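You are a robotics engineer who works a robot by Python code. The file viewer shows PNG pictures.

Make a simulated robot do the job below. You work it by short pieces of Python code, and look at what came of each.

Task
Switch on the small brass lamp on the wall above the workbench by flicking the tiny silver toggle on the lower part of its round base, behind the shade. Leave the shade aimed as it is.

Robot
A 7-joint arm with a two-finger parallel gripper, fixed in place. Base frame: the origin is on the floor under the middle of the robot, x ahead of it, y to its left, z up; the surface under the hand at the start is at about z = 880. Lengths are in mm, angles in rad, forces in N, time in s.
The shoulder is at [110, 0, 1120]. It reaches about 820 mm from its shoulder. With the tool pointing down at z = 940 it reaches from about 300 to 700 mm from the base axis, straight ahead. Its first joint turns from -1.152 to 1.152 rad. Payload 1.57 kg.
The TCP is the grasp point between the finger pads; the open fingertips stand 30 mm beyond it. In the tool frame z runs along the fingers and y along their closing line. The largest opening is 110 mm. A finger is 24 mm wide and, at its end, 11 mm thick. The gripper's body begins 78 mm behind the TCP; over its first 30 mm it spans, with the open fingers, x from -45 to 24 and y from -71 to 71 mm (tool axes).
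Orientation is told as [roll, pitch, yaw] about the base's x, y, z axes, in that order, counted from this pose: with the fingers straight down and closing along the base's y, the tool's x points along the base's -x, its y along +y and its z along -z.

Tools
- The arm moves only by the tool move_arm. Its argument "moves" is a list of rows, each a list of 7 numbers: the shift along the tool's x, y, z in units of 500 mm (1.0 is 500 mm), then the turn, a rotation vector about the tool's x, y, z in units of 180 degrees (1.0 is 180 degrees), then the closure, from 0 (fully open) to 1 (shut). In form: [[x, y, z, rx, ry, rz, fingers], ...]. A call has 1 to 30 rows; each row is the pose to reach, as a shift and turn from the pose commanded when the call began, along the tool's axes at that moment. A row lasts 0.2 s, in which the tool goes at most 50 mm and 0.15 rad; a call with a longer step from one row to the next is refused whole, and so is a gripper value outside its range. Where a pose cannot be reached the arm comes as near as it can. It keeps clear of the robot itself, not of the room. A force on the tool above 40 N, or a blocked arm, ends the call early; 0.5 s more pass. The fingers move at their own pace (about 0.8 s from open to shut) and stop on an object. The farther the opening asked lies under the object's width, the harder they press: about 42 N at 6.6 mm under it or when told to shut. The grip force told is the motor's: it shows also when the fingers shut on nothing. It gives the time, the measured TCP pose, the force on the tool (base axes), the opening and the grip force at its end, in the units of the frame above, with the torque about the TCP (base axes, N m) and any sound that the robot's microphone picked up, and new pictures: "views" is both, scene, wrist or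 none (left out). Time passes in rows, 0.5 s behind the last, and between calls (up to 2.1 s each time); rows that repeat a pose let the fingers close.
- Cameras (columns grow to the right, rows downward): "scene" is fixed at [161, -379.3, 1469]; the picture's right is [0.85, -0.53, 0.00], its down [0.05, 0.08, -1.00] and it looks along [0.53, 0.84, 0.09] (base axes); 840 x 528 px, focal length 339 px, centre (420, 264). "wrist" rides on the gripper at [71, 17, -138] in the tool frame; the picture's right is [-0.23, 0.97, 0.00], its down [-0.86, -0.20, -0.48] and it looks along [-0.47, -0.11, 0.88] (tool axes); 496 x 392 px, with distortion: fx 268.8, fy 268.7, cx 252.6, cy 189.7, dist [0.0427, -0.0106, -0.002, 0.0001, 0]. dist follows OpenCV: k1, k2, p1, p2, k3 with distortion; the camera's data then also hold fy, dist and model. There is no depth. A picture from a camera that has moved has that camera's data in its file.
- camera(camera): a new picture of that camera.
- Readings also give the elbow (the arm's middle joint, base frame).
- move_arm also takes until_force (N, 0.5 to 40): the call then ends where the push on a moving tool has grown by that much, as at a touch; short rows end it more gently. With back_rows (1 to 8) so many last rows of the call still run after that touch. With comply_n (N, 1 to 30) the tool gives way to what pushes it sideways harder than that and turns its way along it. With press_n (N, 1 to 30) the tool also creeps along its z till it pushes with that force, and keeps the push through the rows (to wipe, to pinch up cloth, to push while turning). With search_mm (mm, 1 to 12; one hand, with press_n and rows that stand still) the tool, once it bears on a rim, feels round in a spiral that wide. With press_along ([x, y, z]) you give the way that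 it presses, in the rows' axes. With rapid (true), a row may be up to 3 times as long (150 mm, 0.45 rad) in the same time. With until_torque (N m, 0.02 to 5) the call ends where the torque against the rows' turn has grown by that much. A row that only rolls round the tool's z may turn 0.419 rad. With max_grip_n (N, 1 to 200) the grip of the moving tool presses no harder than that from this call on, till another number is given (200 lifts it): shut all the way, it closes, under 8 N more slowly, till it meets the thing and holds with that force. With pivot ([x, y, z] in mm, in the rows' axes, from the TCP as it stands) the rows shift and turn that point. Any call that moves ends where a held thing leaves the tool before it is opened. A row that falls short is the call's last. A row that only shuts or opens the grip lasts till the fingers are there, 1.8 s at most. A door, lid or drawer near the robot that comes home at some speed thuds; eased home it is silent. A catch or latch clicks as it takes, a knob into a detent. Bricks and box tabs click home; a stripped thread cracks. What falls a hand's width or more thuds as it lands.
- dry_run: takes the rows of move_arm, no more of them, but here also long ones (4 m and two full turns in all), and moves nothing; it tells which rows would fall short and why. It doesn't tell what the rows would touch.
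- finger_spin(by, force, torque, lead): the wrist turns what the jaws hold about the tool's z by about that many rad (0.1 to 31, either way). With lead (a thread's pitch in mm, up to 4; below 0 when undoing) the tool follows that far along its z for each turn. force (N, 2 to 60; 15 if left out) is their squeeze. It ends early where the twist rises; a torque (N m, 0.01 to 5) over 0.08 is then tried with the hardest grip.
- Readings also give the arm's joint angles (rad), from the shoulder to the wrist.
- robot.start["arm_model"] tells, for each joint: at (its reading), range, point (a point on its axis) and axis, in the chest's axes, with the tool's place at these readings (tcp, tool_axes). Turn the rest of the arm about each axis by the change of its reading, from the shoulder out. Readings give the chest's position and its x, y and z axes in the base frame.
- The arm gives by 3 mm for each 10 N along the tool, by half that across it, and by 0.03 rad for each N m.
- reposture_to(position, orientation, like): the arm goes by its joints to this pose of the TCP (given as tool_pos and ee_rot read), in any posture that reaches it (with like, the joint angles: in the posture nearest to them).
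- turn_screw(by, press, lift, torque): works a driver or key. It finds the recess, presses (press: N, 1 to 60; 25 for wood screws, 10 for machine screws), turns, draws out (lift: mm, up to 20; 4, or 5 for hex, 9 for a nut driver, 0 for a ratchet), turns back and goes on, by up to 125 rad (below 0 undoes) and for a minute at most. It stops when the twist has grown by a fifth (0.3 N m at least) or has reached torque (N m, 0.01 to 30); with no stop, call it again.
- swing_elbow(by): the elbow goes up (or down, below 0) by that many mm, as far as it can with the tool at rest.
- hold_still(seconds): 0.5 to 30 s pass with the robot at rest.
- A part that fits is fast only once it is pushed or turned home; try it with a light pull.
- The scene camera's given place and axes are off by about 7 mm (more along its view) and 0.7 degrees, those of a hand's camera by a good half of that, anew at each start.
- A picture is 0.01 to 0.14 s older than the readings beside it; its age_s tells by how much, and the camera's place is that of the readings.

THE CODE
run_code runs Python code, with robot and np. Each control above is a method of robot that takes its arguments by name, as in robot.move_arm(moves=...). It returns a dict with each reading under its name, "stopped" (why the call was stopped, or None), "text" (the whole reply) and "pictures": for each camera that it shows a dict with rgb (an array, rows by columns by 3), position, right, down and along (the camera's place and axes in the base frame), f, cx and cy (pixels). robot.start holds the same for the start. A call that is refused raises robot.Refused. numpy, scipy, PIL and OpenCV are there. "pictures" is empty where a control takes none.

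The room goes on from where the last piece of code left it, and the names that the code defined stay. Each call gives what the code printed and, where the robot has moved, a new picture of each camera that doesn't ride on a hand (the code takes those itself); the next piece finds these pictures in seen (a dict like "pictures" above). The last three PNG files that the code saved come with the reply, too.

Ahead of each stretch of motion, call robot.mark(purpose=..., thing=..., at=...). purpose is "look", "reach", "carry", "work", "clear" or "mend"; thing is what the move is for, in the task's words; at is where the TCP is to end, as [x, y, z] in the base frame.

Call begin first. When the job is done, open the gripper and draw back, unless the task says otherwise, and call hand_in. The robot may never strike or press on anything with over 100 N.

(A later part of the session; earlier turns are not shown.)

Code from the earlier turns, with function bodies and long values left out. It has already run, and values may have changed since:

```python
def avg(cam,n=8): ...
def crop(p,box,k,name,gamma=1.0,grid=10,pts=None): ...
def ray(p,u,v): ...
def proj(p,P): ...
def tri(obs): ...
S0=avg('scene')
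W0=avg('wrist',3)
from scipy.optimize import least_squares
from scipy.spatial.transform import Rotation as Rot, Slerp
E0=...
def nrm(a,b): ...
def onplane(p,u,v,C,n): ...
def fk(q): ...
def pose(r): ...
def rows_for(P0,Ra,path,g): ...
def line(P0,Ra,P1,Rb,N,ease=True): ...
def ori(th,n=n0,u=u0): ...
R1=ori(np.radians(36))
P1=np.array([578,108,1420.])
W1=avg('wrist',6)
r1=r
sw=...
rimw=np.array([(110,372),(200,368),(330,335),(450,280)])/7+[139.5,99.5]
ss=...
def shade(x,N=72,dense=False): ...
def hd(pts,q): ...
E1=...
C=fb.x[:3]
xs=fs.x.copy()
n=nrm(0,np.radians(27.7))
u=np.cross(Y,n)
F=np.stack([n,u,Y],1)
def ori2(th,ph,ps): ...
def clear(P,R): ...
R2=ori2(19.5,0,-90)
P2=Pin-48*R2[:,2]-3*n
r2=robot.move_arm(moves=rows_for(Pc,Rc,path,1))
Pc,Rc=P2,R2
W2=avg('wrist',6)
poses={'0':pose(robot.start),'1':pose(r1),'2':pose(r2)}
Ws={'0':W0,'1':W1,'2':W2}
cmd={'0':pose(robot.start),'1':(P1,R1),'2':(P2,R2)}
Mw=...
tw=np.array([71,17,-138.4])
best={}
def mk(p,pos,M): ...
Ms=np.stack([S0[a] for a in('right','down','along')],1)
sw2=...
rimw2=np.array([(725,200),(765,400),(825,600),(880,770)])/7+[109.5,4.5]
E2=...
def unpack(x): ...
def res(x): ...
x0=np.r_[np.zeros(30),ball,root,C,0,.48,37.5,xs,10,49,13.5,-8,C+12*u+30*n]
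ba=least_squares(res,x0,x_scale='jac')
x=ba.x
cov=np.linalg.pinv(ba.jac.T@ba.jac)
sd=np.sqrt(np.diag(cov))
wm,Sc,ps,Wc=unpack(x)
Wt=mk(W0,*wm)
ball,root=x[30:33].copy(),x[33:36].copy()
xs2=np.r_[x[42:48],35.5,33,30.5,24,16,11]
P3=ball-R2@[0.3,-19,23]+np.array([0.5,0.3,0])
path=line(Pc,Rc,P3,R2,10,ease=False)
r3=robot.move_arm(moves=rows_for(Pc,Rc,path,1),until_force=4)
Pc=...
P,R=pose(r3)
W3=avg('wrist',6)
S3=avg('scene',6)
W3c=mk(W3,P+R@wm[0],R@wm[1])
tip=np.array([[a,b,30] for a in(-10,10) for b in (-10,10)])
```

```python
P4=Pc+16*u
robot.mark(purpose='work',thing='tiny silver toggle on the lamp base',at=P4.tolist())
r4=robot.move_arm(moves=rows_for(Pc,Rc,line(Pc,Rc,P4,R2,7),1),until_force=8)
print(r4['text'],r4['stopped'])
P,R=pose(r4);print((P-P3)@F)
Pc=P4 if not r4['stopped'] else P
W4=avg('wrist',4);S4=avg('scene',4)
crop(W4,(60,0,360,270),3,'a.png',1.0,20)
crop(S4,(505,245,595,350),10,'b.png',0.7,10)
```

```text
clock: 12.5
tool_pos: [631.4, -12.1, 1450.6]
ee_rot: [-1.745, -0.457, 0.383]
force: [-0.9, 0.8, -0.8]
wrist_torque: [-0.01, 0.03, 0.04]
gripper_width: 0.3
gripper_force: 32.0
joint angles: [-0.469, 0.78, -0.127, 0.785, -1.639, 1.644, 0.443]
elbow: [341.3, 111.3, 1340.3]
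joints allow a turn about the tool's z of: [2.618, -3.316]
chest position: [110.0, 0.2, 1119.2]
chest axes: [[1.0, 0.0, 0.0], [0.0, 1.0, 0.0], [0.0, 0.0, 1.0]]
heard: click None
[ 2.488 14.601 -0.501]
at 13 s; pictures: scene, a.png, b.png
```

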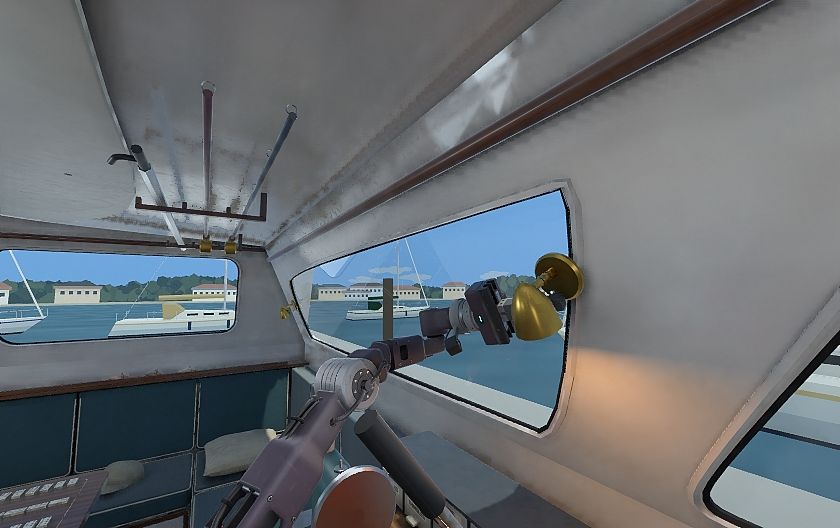

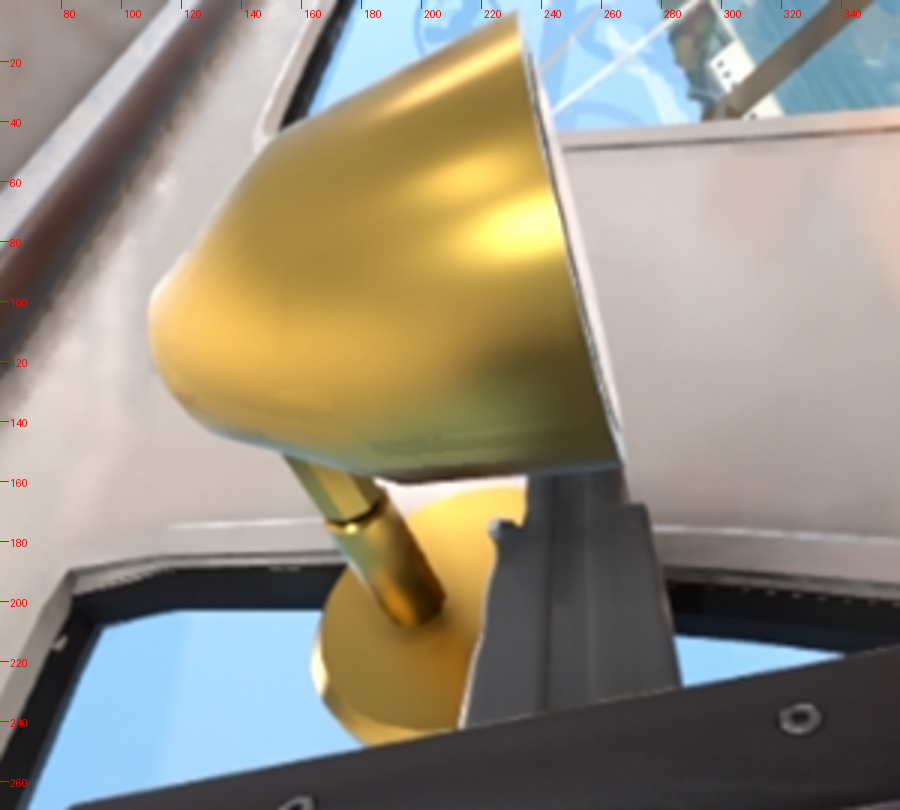

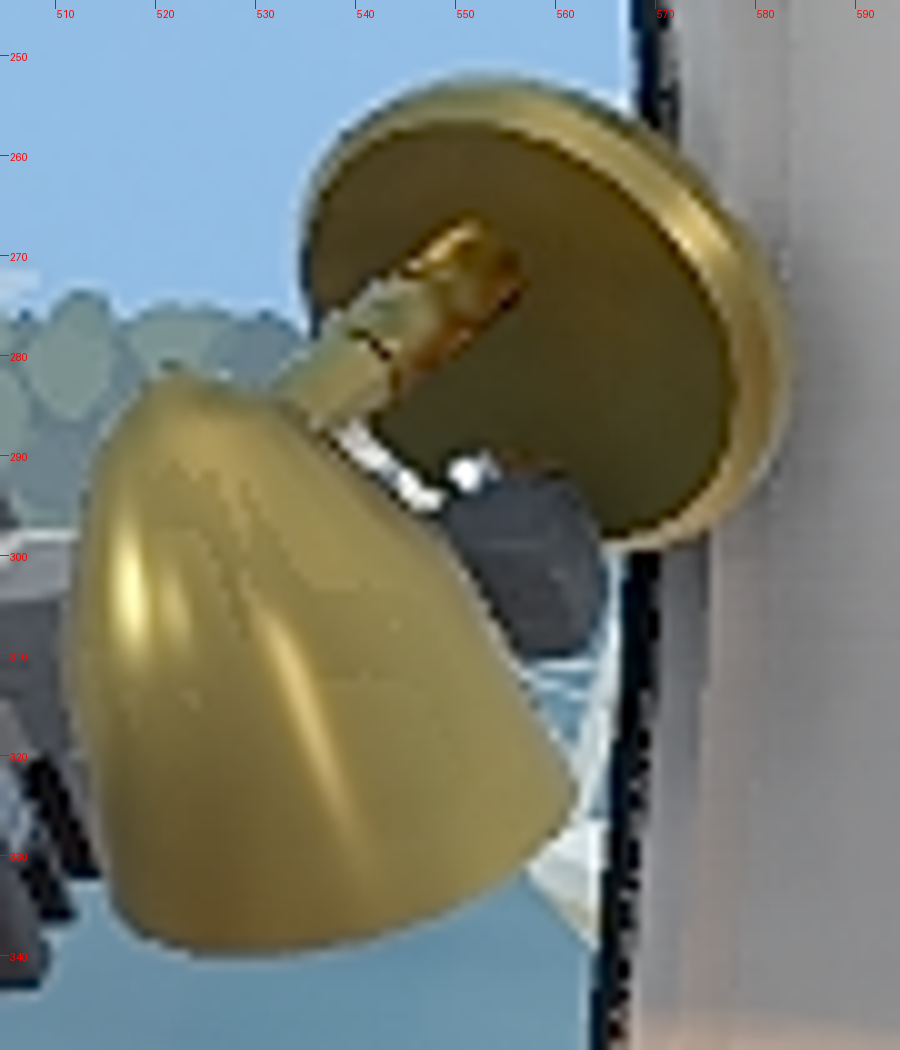

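```python
z=R2[:,2]
path=[(Pc-z*a-u*b-n*c,R2) for a,b,c in((3,1.5,0),(11,3,.5),(23,4,1),(38,5,1),(55,6,0))]
R5=ori2(31,0,-90);P5=np.array([580,108,1432.])
Pa=path[-1][0];sl=Slerp([0,1],Rot.from_matrix([R2,R5]));Pm=Pa-35*z
for t in (.22,.44,.64,.8,.92,1.):
    path.append(((1-t)**2*Pa+2*t*(1-t)*Pm+t*t*P5,sl(t).as_matrix()))
g=[1]*6+[.8,.5,.2,0,0]
rows=rows_for(Pc,Rc,path,g)
print(np.array([clear(*p) for p in path]).round(1))
d=robot.dry_run(moves=rows)['text'];print(d)
if d.startswith('every'):
    robot.mark(purpose='clear',thing='small brass lamp',at=P5.tolist())
    r5=robot.move_arm(moves=rows);print(r5['text'],r5['stopped'])
    W5=avg('wrist',4);S5=avg('scene',6)
    crop(W5,(0,0,496,392),2,'a.png',1.0,50)
    crop(S5,(505,245,595,350),10,'b.png',0.7,10,[(ss,'red')])
```

```text
[[ 7.7  4.5 20.5]
 [ 8.2  6.7 22.6]
 [ 8.7 10.2 26.2]
 [ 9.5 15.2 31.2]
 [15.  21.9 37.8]
 [24.7 26.7 47.6]
 [36.2 33.  58.9]
 [47.9 40.  70.4]
 [58.1 46.5 80.4]
 [66.2 51.9 88.5]
 [71.9 55.8 94.1]]
every row is in reach
clock: 15.2
tool_pos: [579.0, 107.4, 1431.0]
ee_rot: [-1.829, -0.414, 0.595]
force: [1.1, 0.3, 0.1]
wrist_torque: [-0.01, -0.03, 0.02]
gripper_width: 109.6
gripper_force: 0.0
joint angles: [-0.726, 0.639, -0.058, 1.215, -1.717, 1.806, 0.663]
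elbow: [278.0, 147.4, 1374.6]
joints allow a turn about the tool's z of: [2.269, -3.665]
chest position: [110.0, 0.2, 1119.2]
chest axes: [[1.0, 0.0, 0.0], [0.0, 1.0, 0.0], [0.0, 0.0, 1.0]] None
at 15 s; pictures: scene, a.png, b.png
```

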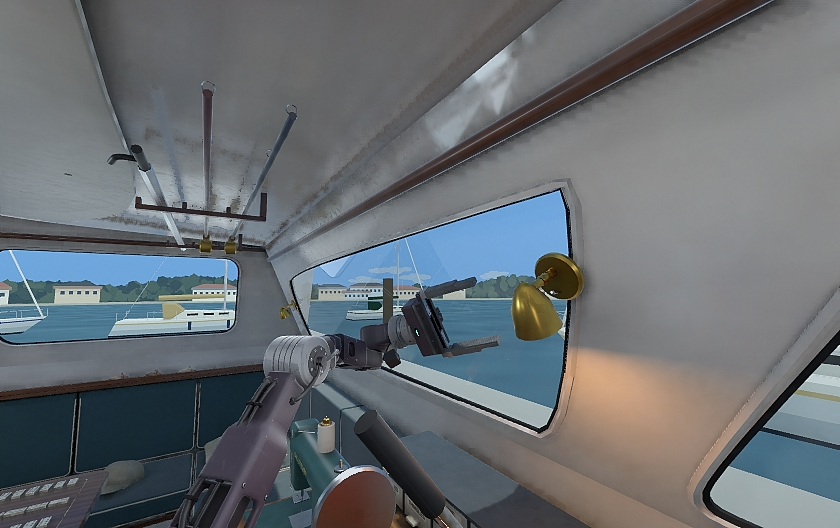

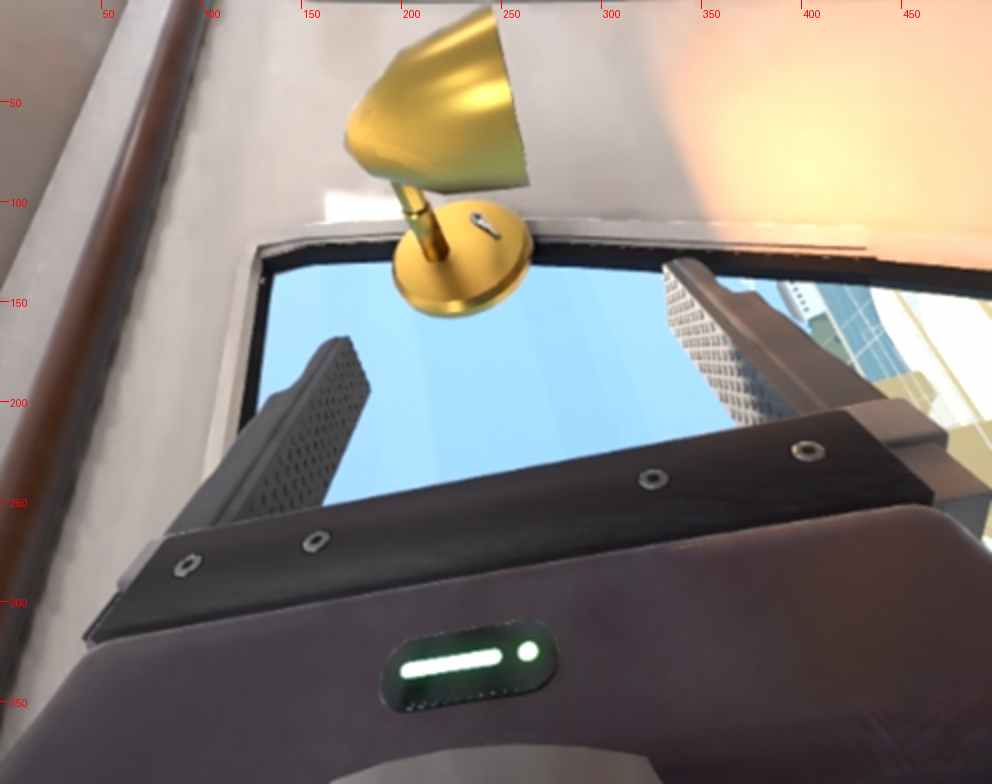

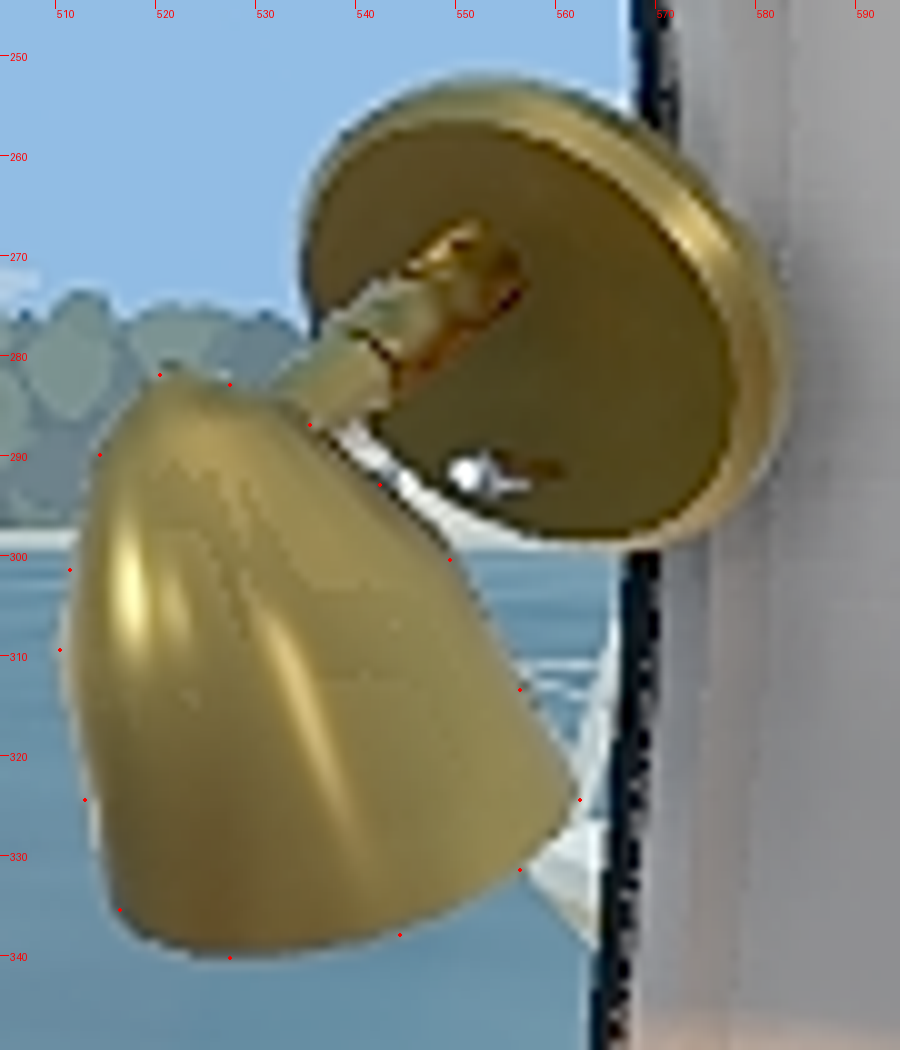

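Request:
hand_in()

```text
Handed in.
```

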